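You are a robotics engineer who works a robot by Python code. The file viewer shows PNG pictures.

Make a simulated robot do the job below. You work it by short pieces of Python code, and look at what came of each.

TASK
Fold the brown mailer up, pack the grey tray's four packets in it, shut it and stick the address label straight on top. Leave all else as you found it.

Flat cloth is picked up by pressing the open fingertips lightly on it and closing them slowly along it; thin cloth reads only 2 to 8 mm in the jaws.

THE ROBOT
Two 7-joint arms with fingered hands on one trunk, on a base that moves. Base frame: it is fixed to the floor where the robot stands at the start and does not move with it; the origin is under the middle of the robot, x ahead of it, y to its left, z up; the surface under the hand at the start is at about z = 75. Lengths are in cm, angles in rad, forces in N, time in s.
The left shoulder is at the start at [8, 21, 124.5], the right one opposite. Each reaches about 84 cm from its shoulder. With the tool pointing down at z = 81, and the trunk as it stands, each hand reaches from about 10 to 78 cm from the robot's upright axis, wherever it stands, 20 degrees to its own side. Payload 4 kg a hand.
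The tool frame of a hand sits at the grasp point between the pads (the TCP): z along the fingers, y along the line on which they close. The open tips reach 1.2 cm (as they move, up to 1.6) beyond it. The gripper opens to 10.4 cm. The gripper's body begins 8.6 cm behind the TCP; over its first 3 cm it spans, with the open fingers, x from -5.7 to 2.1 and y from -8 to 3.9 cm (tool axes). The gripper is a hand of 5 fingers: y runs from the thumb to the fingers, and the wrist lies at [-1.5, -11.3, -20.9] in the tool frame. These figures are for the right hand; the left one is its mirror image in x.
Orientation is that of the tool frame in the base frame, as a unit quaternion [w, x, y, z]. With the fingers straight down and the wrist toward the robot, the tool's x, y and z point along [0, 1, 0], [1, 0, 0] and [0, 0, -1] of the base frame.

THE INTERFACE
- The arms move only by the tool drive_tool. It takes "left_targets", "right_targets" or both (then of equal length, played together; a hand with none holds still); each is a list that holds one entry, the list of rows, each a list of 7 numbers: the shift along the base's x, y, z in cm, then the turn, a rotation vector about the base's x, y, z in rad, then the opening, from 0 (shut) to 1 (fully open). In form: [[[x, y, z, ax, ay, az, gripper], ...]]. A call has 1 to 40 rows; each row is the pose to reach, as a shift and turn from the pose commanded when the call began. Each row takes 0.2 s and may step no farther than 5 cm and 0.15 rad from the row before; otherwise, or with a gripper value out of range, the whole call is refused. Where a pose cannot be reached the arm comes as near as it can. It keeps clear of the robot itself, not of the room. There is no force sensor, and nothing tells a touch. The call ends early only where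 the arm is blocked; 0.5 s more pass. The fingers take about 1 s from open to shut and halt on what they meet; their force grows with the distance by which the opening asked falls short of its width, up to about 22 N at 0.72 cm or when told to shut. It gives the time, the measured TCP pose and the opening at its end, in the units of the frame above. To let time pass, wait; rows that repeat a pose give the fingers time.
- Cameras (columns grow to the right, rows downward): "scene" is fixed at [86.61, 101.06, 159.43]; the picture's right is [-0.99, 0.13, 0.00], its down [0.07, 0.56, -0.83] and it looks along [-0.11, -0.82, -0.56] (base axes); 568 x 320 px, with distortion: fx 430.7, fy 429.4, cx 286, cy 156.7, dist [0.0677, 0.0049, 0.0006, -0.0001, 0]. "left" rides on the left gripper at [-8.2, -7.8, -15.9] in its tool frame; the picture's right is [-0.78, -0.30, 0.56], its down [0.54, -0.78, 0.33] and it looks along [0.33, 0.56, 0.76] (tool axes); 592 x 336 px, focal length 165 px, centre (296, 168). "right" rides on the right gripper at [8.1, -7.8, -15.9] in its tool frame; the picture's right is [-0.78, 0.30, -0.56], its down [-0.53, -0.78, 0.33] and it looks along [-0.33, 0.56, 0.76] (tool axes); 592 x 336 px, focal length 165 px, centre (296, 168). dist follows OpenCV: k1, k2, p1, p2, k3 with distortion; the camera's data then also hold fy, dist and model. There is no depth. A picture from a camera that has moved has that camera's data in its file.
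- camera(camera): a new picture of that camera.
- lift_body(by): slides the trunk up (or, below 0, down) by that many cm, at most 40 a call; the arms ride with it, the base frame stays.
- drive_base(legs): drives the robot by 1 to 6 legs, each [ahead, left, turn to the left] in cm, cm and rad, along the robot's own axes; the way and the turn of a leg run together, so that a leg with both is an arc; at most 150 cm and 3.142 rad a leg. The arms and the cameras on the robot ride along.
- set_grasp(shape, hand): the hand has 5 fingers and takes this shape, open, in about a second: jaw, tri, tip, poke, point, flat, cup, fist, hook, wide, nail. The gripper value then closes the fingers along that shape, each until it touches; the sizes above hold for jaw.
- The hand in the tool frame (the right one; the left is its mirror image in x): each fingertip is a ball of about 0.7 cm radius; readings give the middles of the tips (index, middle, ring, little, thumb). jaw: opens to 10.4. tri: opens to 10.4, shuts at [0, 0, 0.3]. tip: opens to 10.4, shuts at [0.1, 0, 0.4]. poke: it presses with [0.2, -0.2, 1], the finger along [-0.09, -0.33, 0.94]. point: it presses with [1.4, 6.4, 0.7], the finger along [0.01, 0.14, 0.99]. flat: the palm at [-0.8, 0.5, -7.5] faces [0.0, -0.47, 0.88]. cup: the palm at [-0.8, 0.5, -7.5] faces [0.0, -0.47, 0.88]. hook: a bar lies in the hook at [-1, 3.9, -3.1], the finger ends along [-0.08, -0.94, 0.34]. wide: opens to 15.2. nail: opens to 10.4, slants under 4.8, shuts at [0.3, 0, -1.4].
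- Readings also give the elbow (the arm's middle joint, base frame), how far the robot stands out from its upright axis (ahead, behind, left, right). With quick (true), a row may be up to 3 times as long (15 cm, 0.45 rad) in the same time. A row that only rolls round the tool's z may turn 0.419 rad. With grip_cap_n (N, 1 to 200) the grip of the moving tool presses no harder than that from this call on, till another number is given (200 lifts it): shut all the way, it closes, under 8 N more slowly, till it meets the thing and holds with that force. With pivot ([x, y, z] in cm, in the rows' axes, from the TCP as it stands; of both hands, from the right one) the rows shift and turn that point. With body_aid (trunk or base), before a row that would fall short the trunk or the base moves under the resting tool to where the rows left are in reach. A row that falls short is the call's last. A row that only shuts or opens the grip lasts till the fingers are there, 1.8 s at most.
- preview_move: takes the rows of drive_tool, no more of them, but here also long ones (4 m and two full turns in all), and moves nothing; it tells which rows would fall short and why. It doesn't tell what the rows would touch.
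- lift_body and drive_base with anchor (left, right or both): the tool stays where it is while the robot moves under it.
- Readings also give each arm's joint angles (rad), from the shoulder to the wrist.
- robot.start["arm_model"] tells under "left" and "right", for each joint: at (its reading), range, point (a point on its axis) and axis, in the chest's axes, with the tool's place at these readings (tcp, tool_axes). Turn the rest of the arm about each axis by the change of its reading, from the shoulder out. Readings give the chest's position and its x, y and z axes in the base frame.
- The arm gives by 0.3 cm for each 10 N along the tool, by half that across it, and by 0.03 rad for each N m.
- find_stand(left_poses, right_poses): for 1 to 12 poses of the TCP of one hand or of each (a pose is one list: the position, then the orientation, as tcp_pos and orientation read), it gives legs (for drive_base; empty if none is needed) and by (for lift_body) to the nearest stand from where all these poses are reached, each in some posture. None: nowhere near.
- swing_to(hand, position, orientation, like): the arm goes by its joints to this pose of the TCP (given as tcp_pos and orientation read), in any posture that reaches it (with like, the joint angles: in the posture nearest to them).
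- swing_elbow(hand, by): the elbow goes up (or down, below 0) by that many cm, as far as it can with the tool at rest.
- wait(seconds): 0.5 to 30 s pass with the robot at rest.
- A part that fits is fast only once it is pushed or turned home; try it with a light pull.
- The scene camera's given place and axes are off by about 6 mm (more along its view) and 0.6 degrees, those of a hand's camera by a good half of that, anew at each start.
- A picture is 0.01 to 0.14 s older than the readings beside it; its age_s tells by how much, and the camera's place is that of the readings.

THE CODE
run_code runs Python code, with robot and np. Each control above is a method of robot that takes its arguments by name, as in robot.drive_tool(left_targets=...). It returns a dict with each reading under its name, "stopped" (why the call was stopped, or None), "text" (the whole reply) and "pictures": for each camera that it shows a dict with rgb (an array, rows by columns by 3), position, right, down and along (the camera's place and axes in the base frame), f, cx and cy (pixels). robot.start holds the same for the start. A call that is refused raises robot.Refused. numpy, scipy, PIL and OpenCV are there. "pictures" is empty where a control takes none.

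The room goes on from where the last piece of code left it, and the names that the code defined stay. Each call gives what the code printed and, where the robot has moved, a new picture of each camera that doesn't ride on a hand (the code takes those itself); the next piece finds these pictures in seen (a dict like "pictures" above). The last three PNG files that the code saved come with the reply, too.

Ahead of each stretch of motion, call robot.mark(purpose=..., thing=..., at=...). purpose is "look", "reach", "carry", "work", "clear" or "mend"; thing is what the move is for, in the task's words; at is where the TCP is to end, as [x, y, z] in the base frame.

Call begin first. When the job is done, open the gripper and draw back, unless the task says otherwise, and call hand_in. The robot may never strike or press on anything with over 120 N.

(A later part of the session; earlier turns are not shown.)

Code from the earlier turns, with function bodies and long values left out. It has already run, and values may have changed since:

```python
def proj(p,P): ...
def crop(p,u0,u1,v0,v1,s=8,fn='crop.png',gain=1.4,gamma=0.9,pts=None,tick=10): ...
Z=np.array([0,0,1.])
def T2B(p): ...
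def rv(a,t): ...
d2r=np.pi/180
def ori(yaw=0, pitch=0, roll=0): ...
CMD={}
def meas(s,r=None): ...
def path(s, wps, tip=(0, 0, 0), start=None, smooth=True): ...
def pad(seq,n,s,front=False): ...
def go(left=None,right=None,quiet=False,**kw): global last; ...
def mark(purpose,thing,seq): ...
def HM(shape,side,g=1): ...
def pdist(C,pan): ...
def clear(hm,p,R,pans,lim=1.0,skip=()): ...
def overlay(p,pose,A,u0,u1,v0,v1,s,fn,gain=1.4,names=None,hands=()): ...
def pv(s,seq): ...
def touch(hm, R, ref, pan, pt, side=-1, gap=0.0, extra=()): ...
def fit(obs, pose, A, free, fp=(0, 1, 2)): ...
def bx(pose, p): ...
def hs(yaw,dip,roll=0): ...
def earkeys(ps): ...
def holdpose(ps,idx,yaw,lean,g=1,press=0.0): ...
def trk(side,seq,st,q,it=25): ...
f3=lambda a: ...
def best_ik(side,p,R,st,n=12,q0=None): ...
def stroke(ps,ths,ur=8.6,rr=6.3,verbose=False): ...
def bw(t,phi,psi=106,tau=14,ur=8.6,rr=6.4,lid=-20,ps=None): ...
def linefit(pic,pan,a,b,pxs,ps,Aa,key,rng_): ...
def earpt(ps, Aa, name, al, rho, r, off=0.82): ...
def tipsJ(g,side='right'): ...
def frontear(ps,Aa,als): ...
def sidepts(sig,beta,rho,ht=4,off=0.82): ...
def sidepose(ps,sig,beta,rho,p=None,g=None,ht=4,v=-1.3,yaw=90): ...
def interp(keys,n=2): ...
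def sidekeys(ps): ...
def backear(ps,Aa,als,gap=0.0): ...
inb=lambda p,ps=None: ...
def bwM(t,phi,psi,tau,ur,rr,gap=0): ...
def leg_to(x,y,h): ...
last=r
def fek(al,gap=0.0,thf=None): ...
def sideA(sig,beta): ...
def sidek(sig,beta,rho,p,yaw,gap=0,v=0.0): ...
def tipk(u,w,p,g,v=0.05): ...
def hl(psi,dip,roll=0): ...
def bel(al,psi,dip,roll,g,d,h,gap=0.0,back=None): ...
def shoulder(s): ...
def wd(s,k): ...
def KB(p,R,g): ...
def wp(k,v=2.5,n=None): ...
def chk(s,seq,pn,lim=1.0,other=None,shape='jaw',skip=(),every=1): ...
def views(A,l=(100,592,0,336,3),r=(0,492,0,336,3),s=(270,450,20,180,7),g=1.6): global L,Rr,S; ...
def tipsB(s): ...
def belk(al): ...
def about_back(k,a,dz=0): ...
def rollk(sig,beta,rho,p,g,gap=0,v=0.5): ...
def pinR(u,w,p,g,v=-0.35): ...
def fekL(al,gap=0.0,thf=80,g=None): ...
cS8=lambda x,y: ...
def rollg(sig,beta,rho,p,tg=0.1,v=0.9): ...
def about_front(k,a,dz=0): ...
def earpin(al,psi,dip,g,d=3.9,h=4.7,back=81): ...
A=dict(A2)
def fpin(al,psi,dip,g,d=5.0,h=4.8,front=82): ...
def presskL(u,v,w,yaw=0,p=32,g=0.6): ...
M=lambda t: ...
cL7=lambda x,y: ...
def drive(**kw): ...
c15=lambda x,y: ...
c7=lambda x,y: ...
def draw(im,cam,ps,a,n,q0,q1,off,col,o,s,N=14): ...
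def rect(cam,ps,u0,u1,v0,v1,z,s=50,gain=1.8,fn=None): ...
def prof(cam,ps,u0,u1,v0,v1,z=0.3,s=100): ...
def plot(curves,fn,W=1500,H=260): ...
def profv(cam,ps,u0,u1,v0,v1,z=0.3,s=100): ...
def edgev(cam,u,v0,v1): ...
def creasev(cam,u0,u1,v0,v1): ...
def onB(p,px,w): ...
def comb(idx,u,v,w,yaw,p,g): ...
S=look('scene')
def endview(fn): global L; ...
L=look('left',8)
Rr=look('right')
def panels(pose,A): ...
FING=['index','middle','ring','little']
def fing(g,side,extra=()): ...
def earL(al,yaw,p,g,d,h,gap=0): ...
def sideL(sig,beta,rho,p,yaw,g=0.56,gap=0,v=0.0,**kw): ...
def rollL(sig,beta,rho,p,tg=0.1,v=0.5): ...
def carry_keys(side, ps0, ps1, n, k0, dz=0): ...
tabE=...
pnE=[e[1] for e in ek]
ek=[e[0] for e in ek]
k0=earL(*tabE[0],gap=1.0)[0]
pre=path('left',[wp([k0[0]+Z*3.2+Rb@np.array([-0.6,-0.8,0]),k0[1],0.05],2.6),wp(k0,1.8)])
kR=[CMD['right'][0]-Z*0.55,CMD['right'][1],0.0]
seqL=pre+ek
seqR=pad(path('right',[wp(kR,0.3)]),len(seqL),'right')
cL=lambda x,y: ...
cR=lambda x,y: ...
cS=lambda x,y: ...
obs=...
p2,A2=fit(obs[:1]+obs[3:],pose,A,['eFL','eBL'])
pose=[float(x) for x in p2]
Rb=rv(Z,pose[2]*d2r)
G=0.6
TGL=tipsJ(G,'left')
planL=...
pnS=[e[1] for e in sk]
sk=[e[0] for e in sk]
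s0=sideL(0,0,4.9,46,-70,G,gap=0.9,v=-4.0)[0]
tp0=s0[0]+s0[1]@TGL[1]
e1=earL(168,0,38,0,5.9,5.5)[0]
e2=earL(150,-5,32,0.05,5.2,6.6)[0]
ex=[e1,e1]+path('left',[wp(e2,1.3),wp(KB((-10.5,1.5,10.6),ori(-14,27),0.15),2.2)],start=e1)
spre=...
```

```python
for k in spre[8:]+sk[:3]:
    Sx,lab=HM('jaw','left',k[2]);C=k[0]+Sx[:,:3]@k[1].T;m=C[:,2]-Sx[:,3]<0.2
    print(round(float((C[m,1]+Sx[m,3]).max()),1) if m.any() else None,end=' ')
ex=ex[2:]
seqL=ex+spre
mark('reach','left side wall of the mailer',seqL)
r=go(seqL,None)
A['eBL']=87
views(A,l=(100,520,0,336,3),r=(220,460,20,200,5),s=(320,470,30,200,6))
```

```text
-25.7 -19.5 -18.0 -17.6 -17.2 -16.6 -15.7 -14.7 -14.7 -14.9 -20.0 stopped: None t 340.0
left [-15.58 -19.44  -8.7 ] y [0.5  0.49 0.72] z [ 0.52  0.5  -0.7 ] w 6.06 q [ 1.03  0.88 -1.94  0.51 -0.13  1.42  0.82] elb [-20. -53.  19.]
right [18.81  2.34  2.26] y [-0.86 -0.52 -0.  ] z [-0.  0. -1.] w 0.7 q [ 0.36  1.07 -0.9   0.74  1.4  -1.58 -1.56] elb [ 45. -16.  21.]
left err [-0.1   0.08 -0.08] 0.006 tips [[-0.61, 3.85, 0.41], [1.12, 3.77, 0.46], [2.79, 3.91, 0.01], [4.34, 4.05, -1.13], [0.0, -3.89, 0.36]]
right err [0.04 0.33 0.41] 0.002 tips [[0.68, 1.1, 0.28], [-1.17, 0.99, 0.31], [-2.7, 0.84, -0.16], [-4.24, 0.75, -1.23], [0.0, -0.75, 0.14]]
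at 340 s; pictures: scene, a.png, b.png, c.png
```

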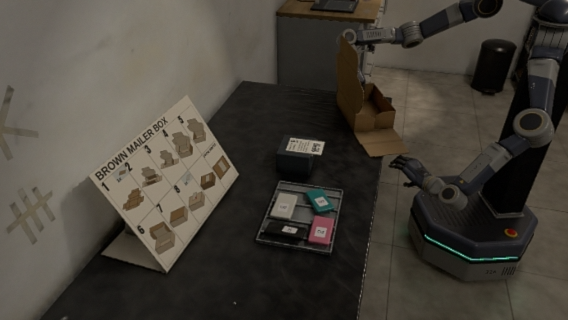

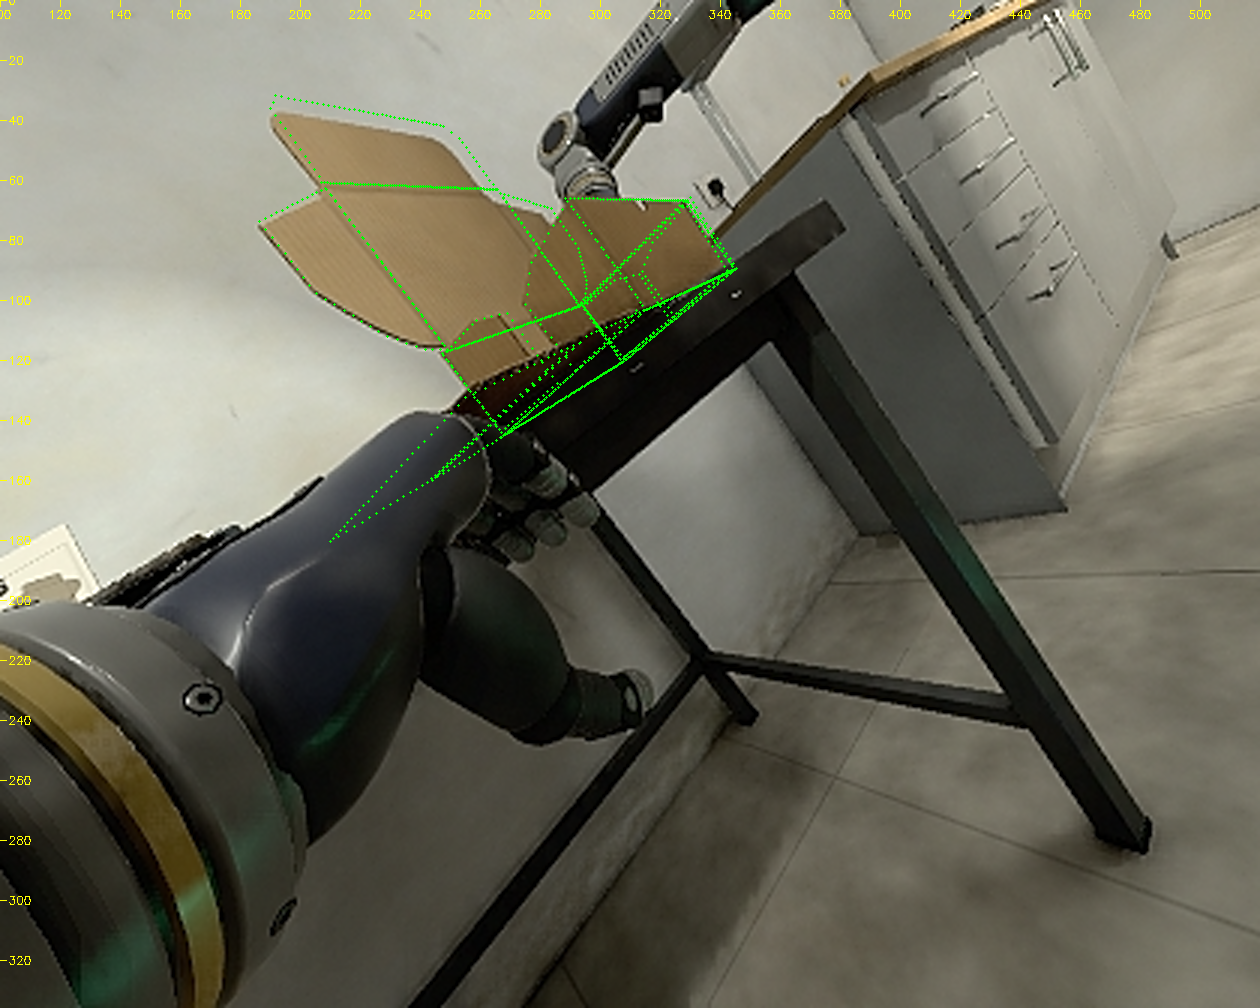

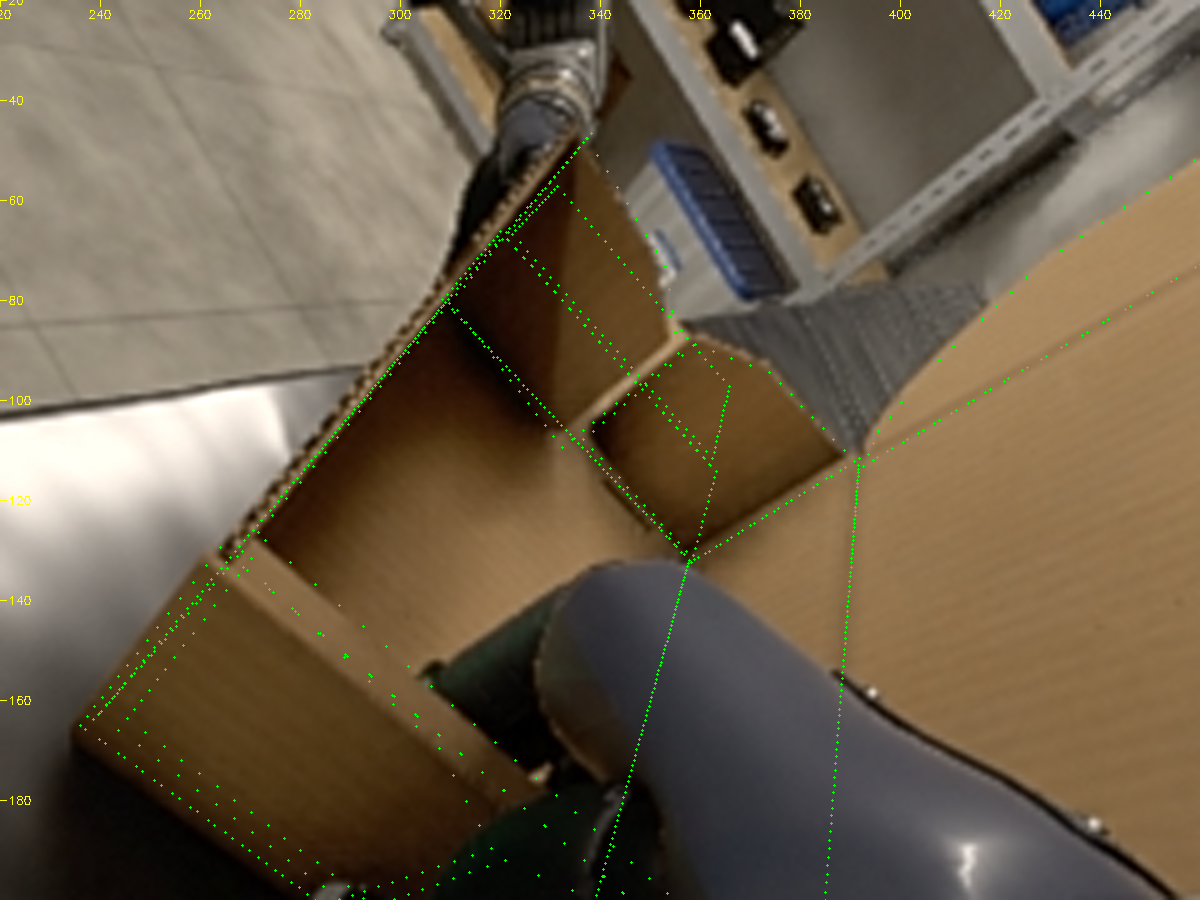

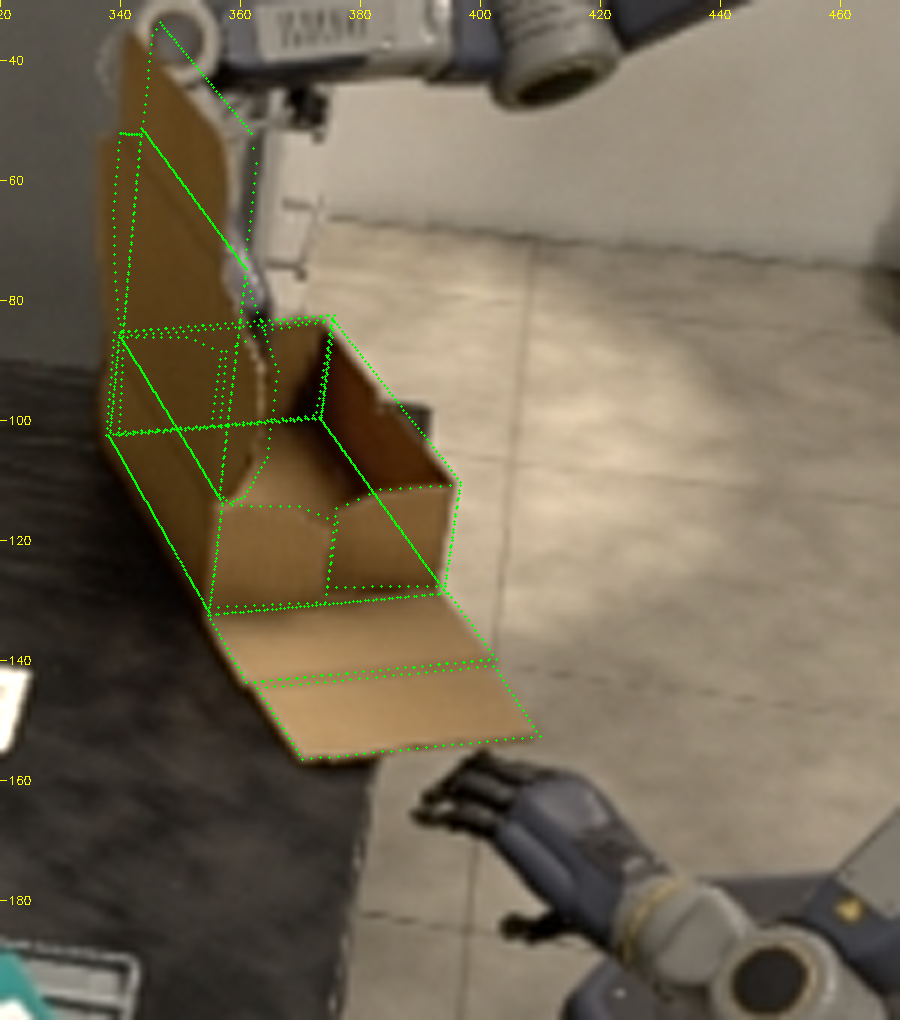

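```python
A['lid']=-4
for a,k,pn in zip(planL,sk,pnS):
    Sx,lab=HM('jaw','left',k[2]);C=k[0]+Sx[:,:3]@k[1].T;d,q=pdist(C,pn['iL']);i=(d-Sx[:,3]).argmin()
    top=q[:,2]+Sx[:,3];ins=(-q[:,0]-20.6<7.55)
    print(a[:2],lab[i],'rho %.1f n %.1f'%(-q[i,0]-20.6,q[i,2]),'tip rho %.1f n %.1f'%(-((k[0]+k[1]@TGL[1]-pn['iL'][1])@pn['iL'][0])[0]-20.6,((k[0]+k[1]@TGL[1]-pn['iL'][1])@pn['iL'][0])[2]))
Sx,lab=HM('jaw','left',G);p,R=meas('left');C=p+Sx[:,:3]@R.T
crop(S,370,450,130,200,12,'c.png',1.8,pts=proj(S,T2B(C[np.isin(lab,FING)])))
```

```text
(0, 0) middle rho 7.8 n -0.9 tip rho 4.9 n -5.4
(7, 6) middle rho 7.2 n -0.9 tip rho 4.9 n -4.6
(15, 13) middle rho 8.1 n -0.7 tip rho 4.9 n -3.7
(24, 20) middle rho 7.6 n -0.9 tip rho 4.8 n -2.4
(33, 26) middle rho 6.7 n -0.9 tip rho 4.7 n -1.5
(42, 31) index rho 4.6 n -0.8 tip rho 4.6 n -1.1
(51, 35) index rho 4.5 n -0.8 tip rho 4.5 n -1.0
(60, 38) index rho 4.4 n -0.8 tip rho 4.4 n -0.9
(69, 40) index rho 4.4 n -0.8 tip rho 4.3 n -0.9
(78, 43) middle rho 4.2 n -0.8 tip rho 4.2 n -0.8
Traceback (most recent call last):
  File "code215", line 7, in <module>
    crop(S,370,450,130,200,12,'c.png',1.8,pts=proj(S,T2B(C[np.isin(lab,FING)])))
    ~~~~^^^^^^^^^^^^^^^^^^^^^^^^^^^^^^^^^^^^^^^^^^^^^^^^^^^^^^^^^^^^^^^^^^^^^^^^
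  File "code2", line 55, in crop
    for q in proj(p,np.array(pts,float)).reshape(-1,2):
             ~~~~^^^^^^^^^^^^^^^^^^^^^^^
  File "code2", line 6, in proj
    P=np.asarray(P,float); d=P-np.array(p['position'])
                             ~^~~~~~~~~~~~~~~~~~~~~~~~
ValueError: operands could not be broadcast together with shapes (70,2) (3,)
at 340 s; pictures: none, as the robot has not moved
```

```python
planL=[(0,0,4.3,46,-70,-4.0),(7,6,4.2,47,-71,-3.8),(15,13,4.2,48,-73,-3.3),(24,20,4.3,50,-75,-2.6),(33,26,4.3,52,-77,-1.9),(42,31,4.3,54,-79,-1.3),(51,35,4.3,56,-81,-0.8),(60,38,4.3,58,-84,-0.3),(69,40,4.2,60,-86,0),(78,43,4.2,61,-88,0.2)]
sk=[sideL(a[0],a[1],a[2],a[3],a[4],G,v=a[5]) for a in planL];pnS=[e[1] for e in sk];sk=[e[0] for e in sk]
chk('left',sk[:3],pnS[:3],2.0)
seqL=path('left',[wp(k,2.6) for k in sk[:7]])
print(len(seqL),pv('left',seqL))
mark('work','left side wall: raise it',seqL)
r=go(seqL,None)
A.update(sL=51,tL=17.5,iL=17.5)
views(A,l=(160,440,40,260,4),r=(220,460,0,180,5),s=(320,450,60,180,8))
```

```text
0 [-27.3  -6.   -7.8] wd 56.1 ['iL-middle 0.0'] 
1 [-28.   -5.8  -4.9] wd 55.2 ['iL-middle 0.0'] 
2 [-28.2  -5.2  -1.6] wd 54.4 ['iL-middle 0.0'] 
8 every row is in reach
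stopped: None t 342.0
left [-10.65 -13.22   8.22] y [0.47 0.31 0.83] z [ 0.69  0.46 -0.56] w 5.96 q [ 0.99  1.1  -1.82  0.87 -0.08  1.39  1.08] elb [-24. -51.  24.]
right [18.92  2.27  2.27] y [-0.86 -0.52  0.01] z [-0.01 -0.   -1.  ] w 0.7 q [ 0.36  1.07 -0.9   0.74  1.41 -1.58 -1.57] elb [ 45. -16.  21.]
left err [-0.01 -0.02  0.08] 0.002 tips [[-0.61, 3.85, 0.41], [1.05, 3.7, 0.54], [2.79, 3.91, 0.01], [4.34, 4.05, -1.13], [0.0, -3.89, 0.36]]
right err [0.16 0.26 0.42] 0.006 tips [[0.66, 0.99, 0.33], [-1.09, 0.89, 0.2], [-2.71, 0.58, -0.24], [-4.24, 0.75, -1.23], [0.08, -0.85, 0.31]]
at 342 s; pictures: scene, a.png, b.png, c.png
```

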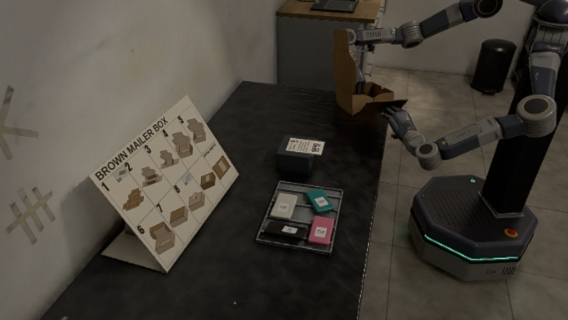

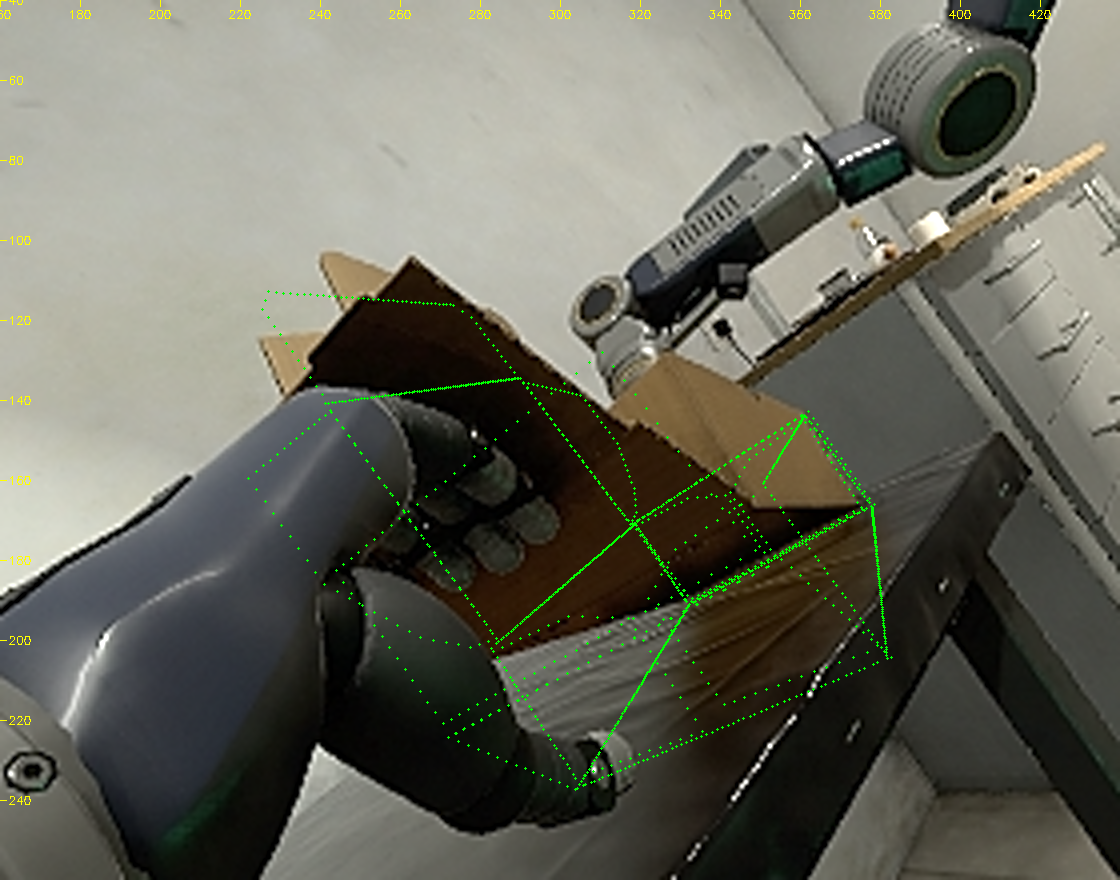

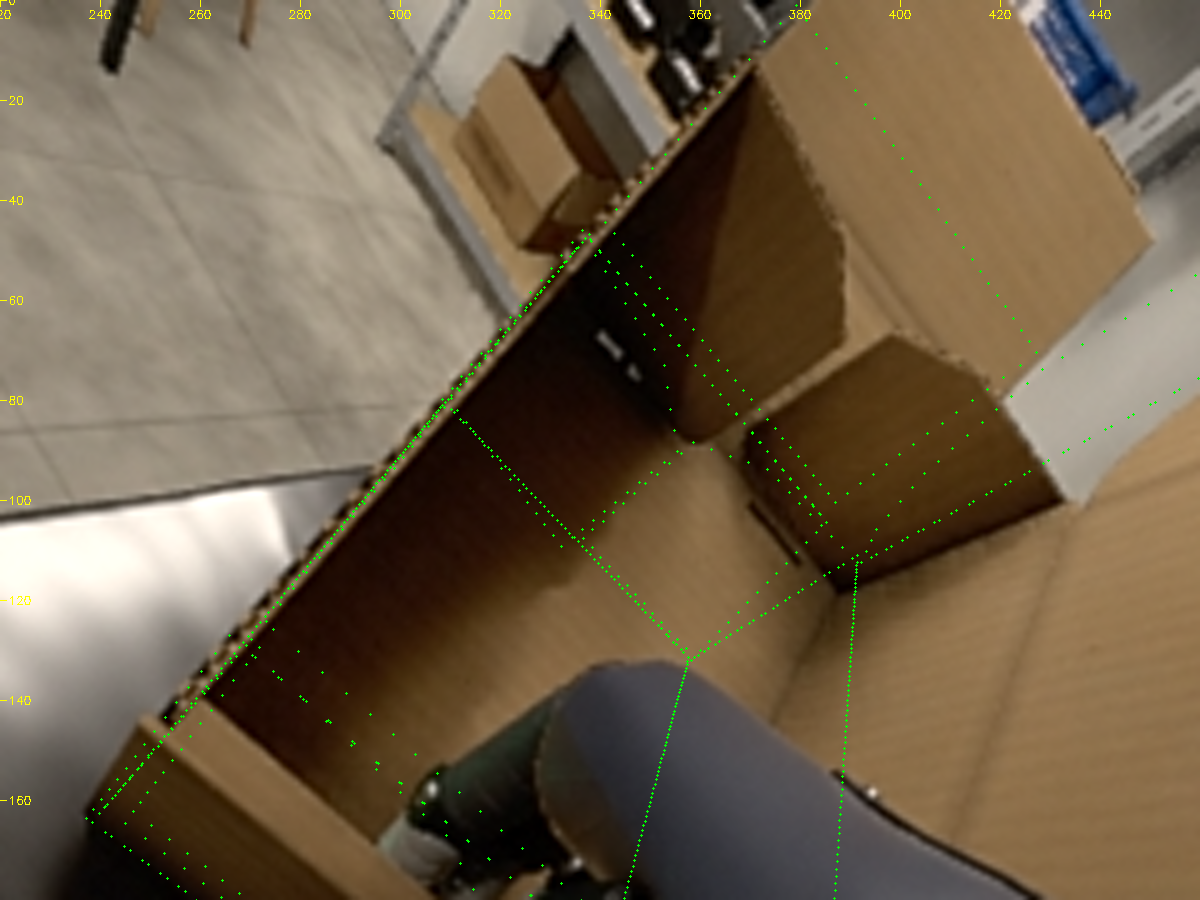

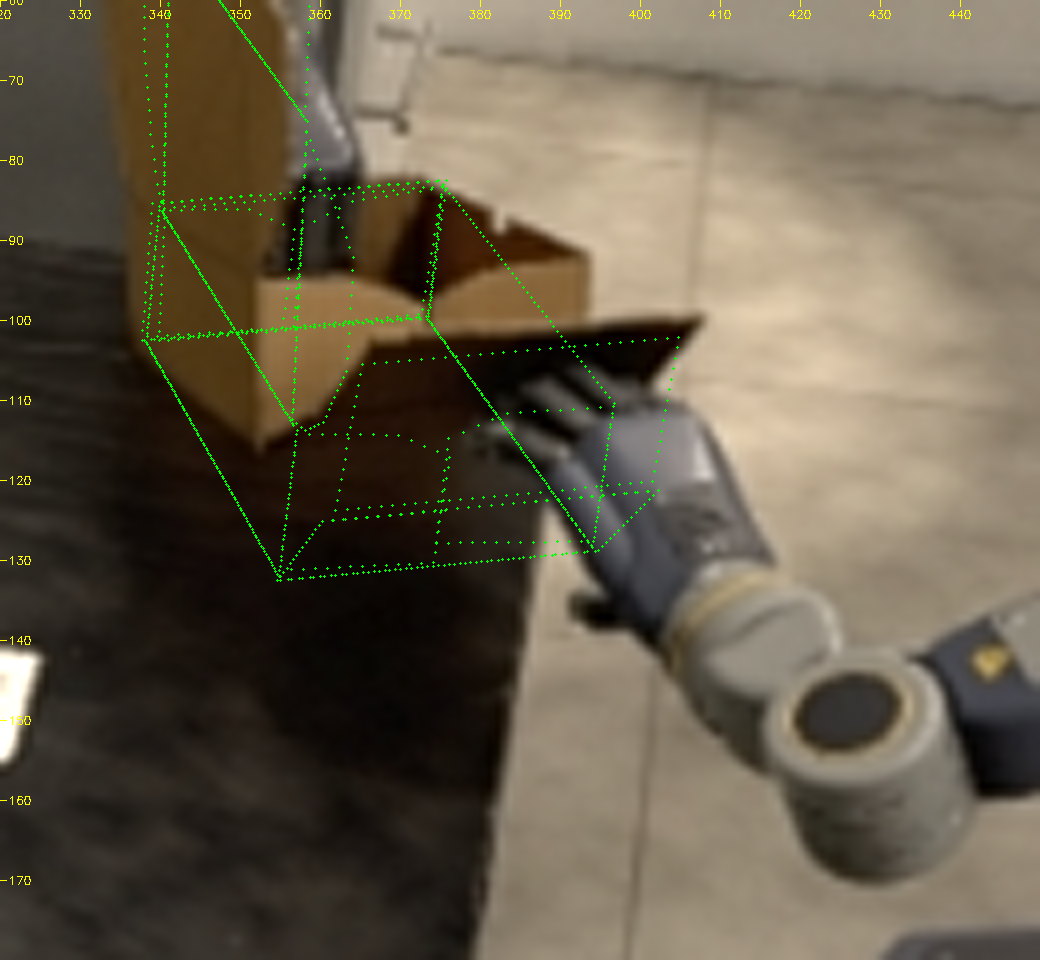

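```python
cL=lambda x,y:(160+x/4,40+y/4);cR=lambda x,y:(220+x/5,y/5);cS=lambda x,y:(320+x/8,60+y/8)
obs=[(L,'iL',(-28.15,-7.05),cL(412,257)),(L,'sL',(-19.9,-7.75),cL(636,422)),(L,'sL',(-12.1,-7.75),cL(755,507)),(L,'front',(-11.8,-15.33),cL(668,353)),(L,'sR',(12.1,-7.75),cL(872,505)),(L,'dL',(-18,27.1),cL(260,339)),
(Rr,'sR',(19.9,-7.75),cR(145,714)),(Rr,'sR',(12.1,-7.75),cR(85,818)),(Rr,'front',(-11.8,-15.33),cR(755,60)),(Rr,'base',(-11.8,7.6),cR(838,593)),(Rr,'back',(-11.8,15.33),cR(1068,503)),(Rr,'iL',(-28.15,7.05),cR(1153,240)),(Rr,'eBL',(-19.1,13.6),cR(895,335)),(Rr,'eFL',(-19.1,-13.6),cR(845,340)),(Rr,'eFL',(-16.55,-14.88),cR(843,238)),
(S,'iL',(-28.15,7.05),cS(370,342)),(S,'iL',(-28.15,-7.05),cS(706,316)),(S,'sL',(-12.1,7.75),cS(260,450)),(S,'front',(-11.8,-15.33),cS(588,257))]
ps6=[pose[0],pose[1],pose[2],3,0,15]
A.update(sL=20,tL=8,iL=8)
p6,A6=fit(obs,ps6,A,['sL','tL','eFL','eBL','back','front'],fp=(0,1,2,3,4,5))
pn=panels(p6,A6);p,R=meas('left')
print([( round(-q[0]-20.6,1),round(q[1],1),round(q[2],1)) for q in ((p+np.array(last['left_fingertips'])@R.T-pn['iL'][1])@pn['iL'][0])])
print(clear(HM('jaw','left',G),p,R,pn,1.5),clear(HM('jaw','right',0.06),*meas('right'),pn,1.5))
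print(tipsB('left'))
overlay(L,p6,A6,160,440,40,260,4,'a.png',2.4);overlay(Rr,p6,A6,200,480,0,260,4,'b.png',1.6)
```

```text
pose [ 7.61 -2.06 22.47  3.25 -0.08 16.37] {'sL': np.float64(25.8), 'tL': np.float64(-1.8), 'eFL': np.float64(99.5), 'eBL': np.float64(81.9), 'back': np.float64(90.0), 'front': np.float64(89.7)} res [-0.1  0.9  2.3 -0.8  3.7  1.2  1.7 -0.   1.1  0.7  1.6  1.1  0.9  0.4
  1.6 -2.2  1.5 -0.8  0.2  2.2  1.9 -0.2  1.5  1.9 -0.7 -0.6  1.4  2.1
  0.6 -0.3  1.3 -0.5  1.1 -0.2  1.1 -0.6  1.7 -0.5]
[(np.float64(-0.5), np.float64(-3.5), np.float64(-1.4)), (np.float64(-0.5), np.float64(-1.8), np.float64(-1.7)), (np.float64(0.3), np.float64(-0.2), np.float64(-1.9)), (np.float64(1.6), np.float64(1.2), np.float64(-2.2)), (np.float64(-2.4), np.float64(-3.7), np.float64(-8.9))]
['sL-index 0.7', 'tL-index 0.5', 'iL-middle -0.3'] ['base-middle 0.8', 'eFR-index -0.2', 'eBR-middle 0.1', 'sR-thumb -0.5', 'tR-thumb -0.5', 'iR-index -0.6', 'table-middle 1.3']
[[-18.33  -2.51  11.19]
 [-18.57  -0.86  10.99]
 [-19.16   0.81  11.46]
 [-20.25   2.2   12.21]
 [-22.74  -2.58   4.79]]
at 342 s; pictures: a.png, b.png
```

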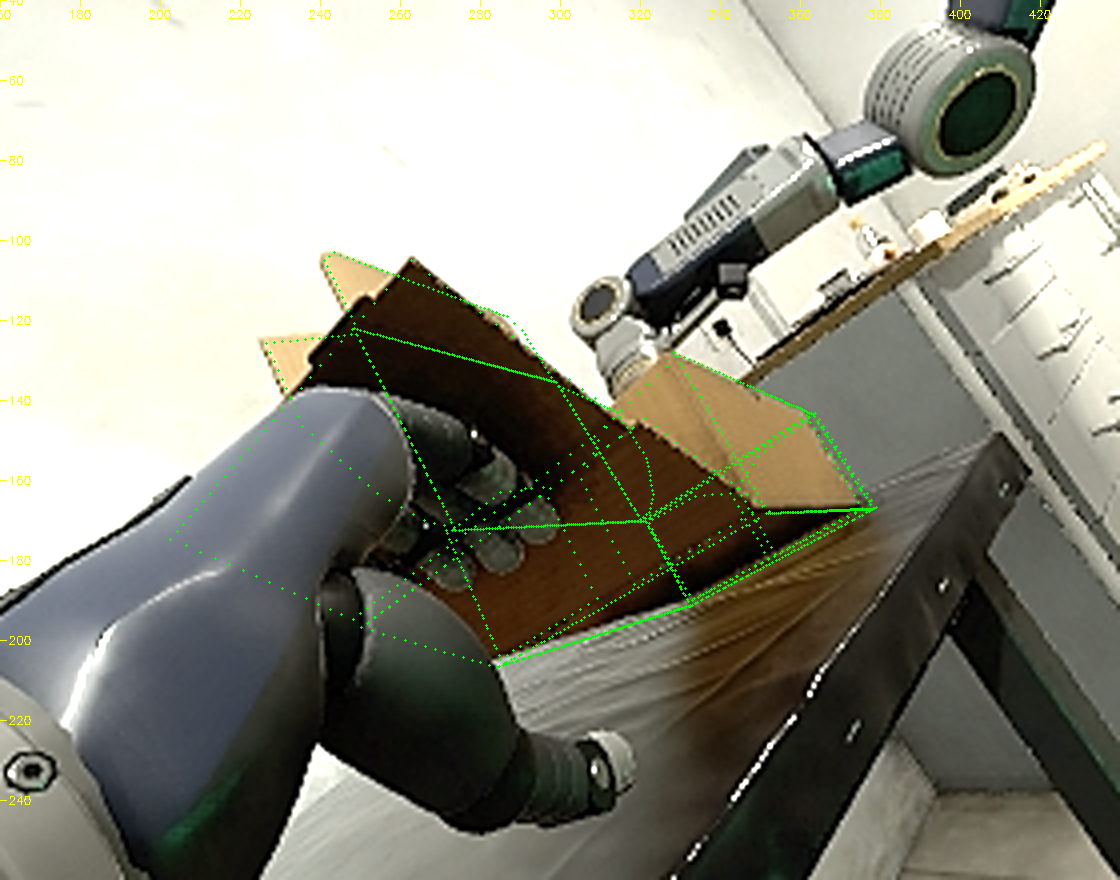

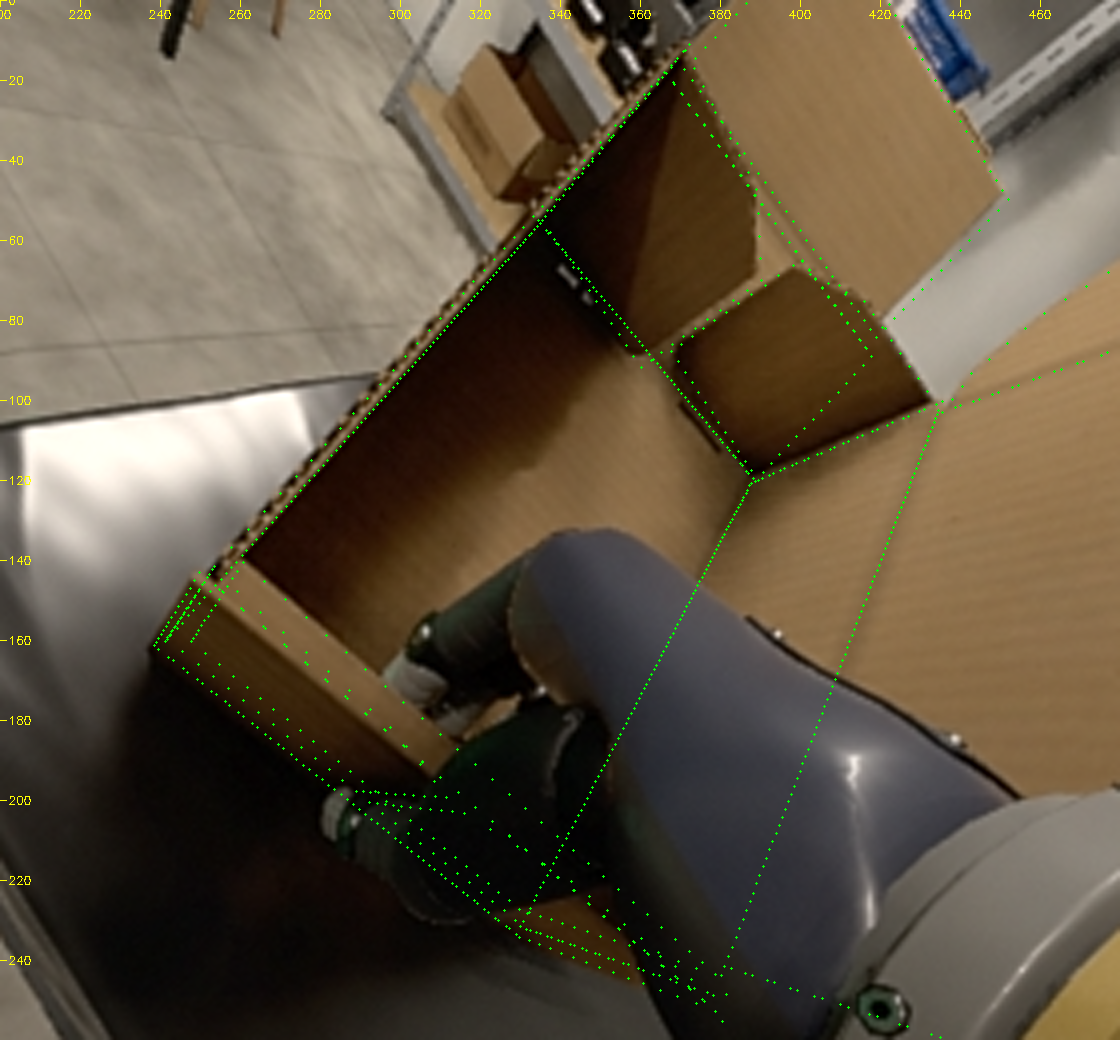

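```python
pose=[7.16,-2.25,22.5,0];Rb=rv(Z,22.5*d2r);A.update(front=90.5,back=90.5,eFL=99.5,eBL=83)
def tilted(tdeg,ps=None):
    ps=ps or pose;c=bx(ps,(12.1*(1-np.cos(tdeg*d2r)),0,0));return [c[0],c[1],ps[2],12.1*np.sin(tdeg*d2r),0,tdeg]
def sideT(tdeg,sig,beta,rho,p,yaw,g,v):
    R=Rb@ori(yaw,p);pn=panels(tilted(tdeg),{**A,'sL':sig,'tL':beta/2,'iL':beta/2,'eBL':np.interp(sig,[30,70],[83,89])})
    return [touch(fing(g,'left',['palm']),R,tipsJ(g,'left')[1],pn['iL'],(-20.6-rho,v),gap=-0.15,extra=(pn['sL'],)),R,float(g)],pn
def rollR(k,a,dz=0):
    ax=Rb@np.array([0,1.,0]);c=bx(pose,(12.2,0,0.05));Rh=rv(ax,a*d2r);return [c+Rh@(k[0]-c)+Z*dz,Rh@k[1],k[2]]
kR0=list(CMD['right'])
tab=[(16.4,26,6,-0.5,56,-79,G,-1.8),(13.5,32,8,0,57,-80,G,-1.6),(10,39,11,0.6,58,-81,G,-1.3),(6.5,46,14,1.3,59,-83,G,-1.0),(3,53,17,2.0,60,-85,G,-0.6),(0,60,21,2.7,61,-86,G,-0.3)]
sl=[];sr=[]
print(inb(CMD['left'][0]).round(1))
for a in tab:
    k,pn=sideT(*a);kr=rollR(kR0,a[0]-16.4);sl.append(k);sr.append(kr)
    print(a[:3],inb(k[0]).round(1),clear(HM('jaw','left',G),k[0],k[1],pn,1.2),inb(kr[0]).round(2),clear(HM('jaw','right',0.06),kr[0],kr[1],pn,0.9))
print(pv('left',sl[1:]),pv('right',sr[1:]))
crop(Rr,280,420,150,260,8,'b.png',3.0)
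```

```text
[-20.6  -3.3   8.1]
(16.4, 26, 6) [-20.6  -3.4   8.2] ['sL-index 0.8', 'tL-index 0.6', 'iL-middle -0.1'] [12.35 -0.51  1.85] ['base-middle 0.2', 'eFR-thumb -0.1', 'eBR-middle 0.1', 'sR-thumb -0.8', 'tR-thumb -0.8', 'iR-index -0.5', 'table-middle 0.9']
(13.5, 32, 8) [-20.6  -3.1   8.1] ['sL-index 0.5', 'tL-index 0.3', 'iL-middle -0.1'] [12.26 -0.51  1.86] ['base-middle 0.2', 'eFR-thumb -0.1', 'eBR-middle 0.1', 'sR-thumb -0.8', 'tR-thumb -0.8', 'iR-index -0.5', 'table-middle 0.8']
(10, 39, 11) [-20.7  -2.8   7.8] ['sL-index 0.7', 'tL-index 0.2', 'iL-middle -0.1'] [12.15 -0.51  1.86] ['base-middle 0.2', 'eFR-thumb -0.1', 'eBR-middle 0.1', 'sR-thumb -0.8', 'tR-thumb -0.8', 'iR-index -0.5', 'table-middle 0.7']
(6.5, 46, 14) [-20.5  -2.4   7.5] ['tL-index 0.6', 'iL-index -0.1'] [12.04 -0.51  1.85] ['base-middle 0.1', 'eFR-thumb -0.2', 'eBR-middle 0.1', 'sR-thumb -0.8', 'tR-thumb -0.8', 'iR-index -0.5', 'table-middle 0.7']
(3, 53, 17) [-20.2  -1.9   7.1] ['iL-index -0.1'] [11.93 -0.51  1.84] ['base-middle 0.1', 'eFR-thumb -0.2', 'eBR-middle 0.1', 'sR-thumb -0.8', 'tR-thumb -0.8', 'iR-index -0.5', 'table-middle 0.6']
(0, 60, 21) [-19.5  -1.6   7. ] ['iL-index -0.1'] [11.84 -0.51  1.82] ['base-middle 0.1', 'eFR-thumb -0.2', 'eBR-middle 0.1', 'sR-thumb -0.8', 'tR-thumb -0.8', 'iR-index -0.5', 'table-middle 0.5']
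every row is in reach every row is in reach
at 342 s; pictures: scene, b.png
```

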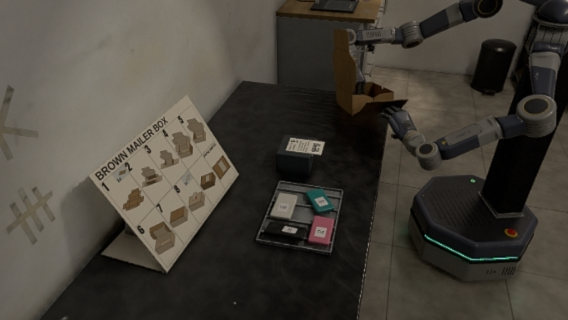

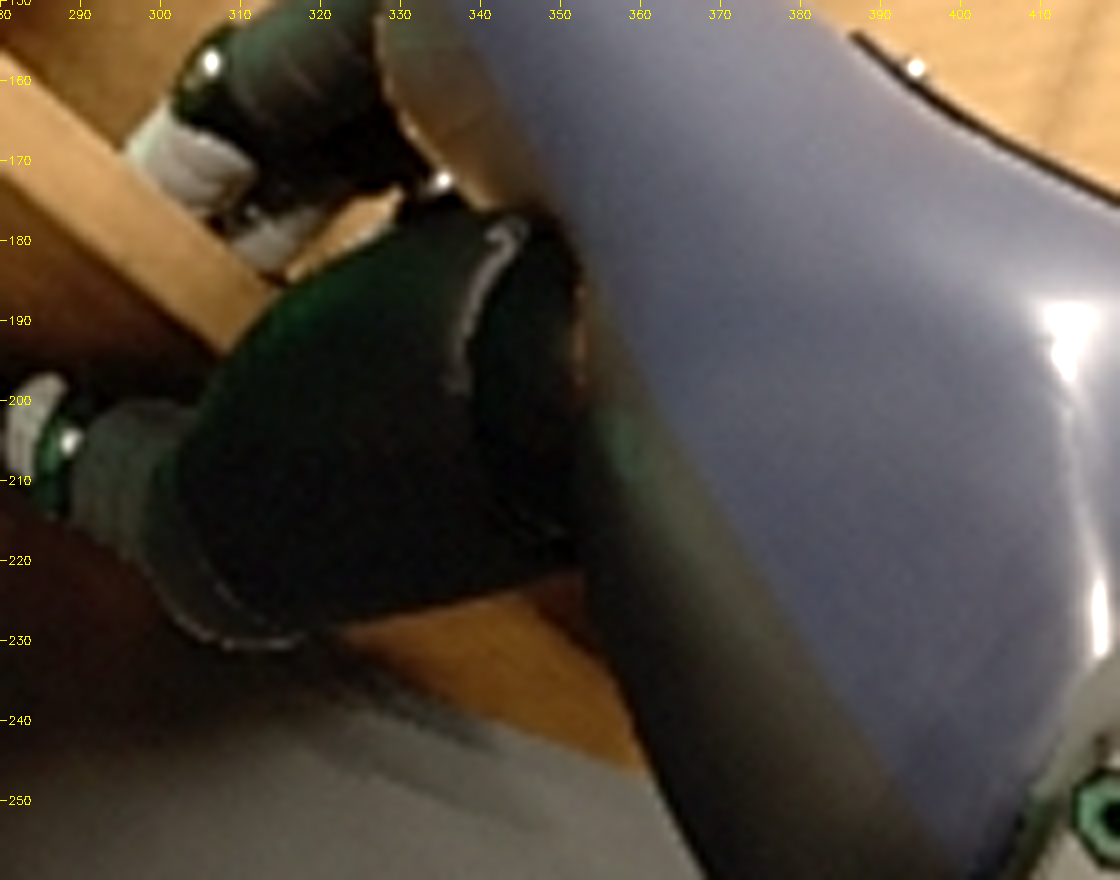

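```python
mark('mend','brown mailer: lay it flat again while its left side folds up',sr)
r=go(sl[1:],sr[1:])
A.update(sL=60,tL=10.5,iL=10.5,eBL=88)
print(tipsB('right'))
views(A,l=(160,440,40,260,4),r=(220,490,0,220,4),s=(320,450,60,180,8),g=2.0)
```

```text
stopped: None t 343.5
left [-10.28 -11.04   6.99] y [0.44 0.21 0.87] z [ 0.78  0.39 -0.48] w 6.12 q [ 0.69  1.06 -1.73  0.43 -0.01  1.7   1.05] elb [-21. -44.  22.]
right [18.13  1.98  2.24] y [-0.82 -0.49 -0.28] z [ 0.26  0.11 -0.96] w 0.79 q [ 0.28  1.12 -1.01  0.82  1.23 -1.58 -1.36] elb [ 43. -15.  23.]
left err [-0.02  0.11  0.02] 0.003 tips [[-0.61, 3.85, 0.41], [1.14, 4.09, 0.45], [2.79, 3.91, 0.01], [4.34, 4.05, -1.13], [0.0, -3.89, 0.36]]
right err [-0.16  0.17  0.42] 0.009 tips [[0.47, 0.99, 0.34], [-1.09, 0.89, 0.2], [-2.71, 0.58, -0.24], [-4.24, 0.75, -1.23], [-0.01, -0.85, 0.21]]
[[10.97 -0.9   1.66]
 [10.82  0.66  1.76]
 [10.77  2.31  2.21]
 [10.13  3.8   3.06]
 [12.62 -0.16  2.27]]
at 343 s; pictures: scene, a.png, b.png, c.png
```

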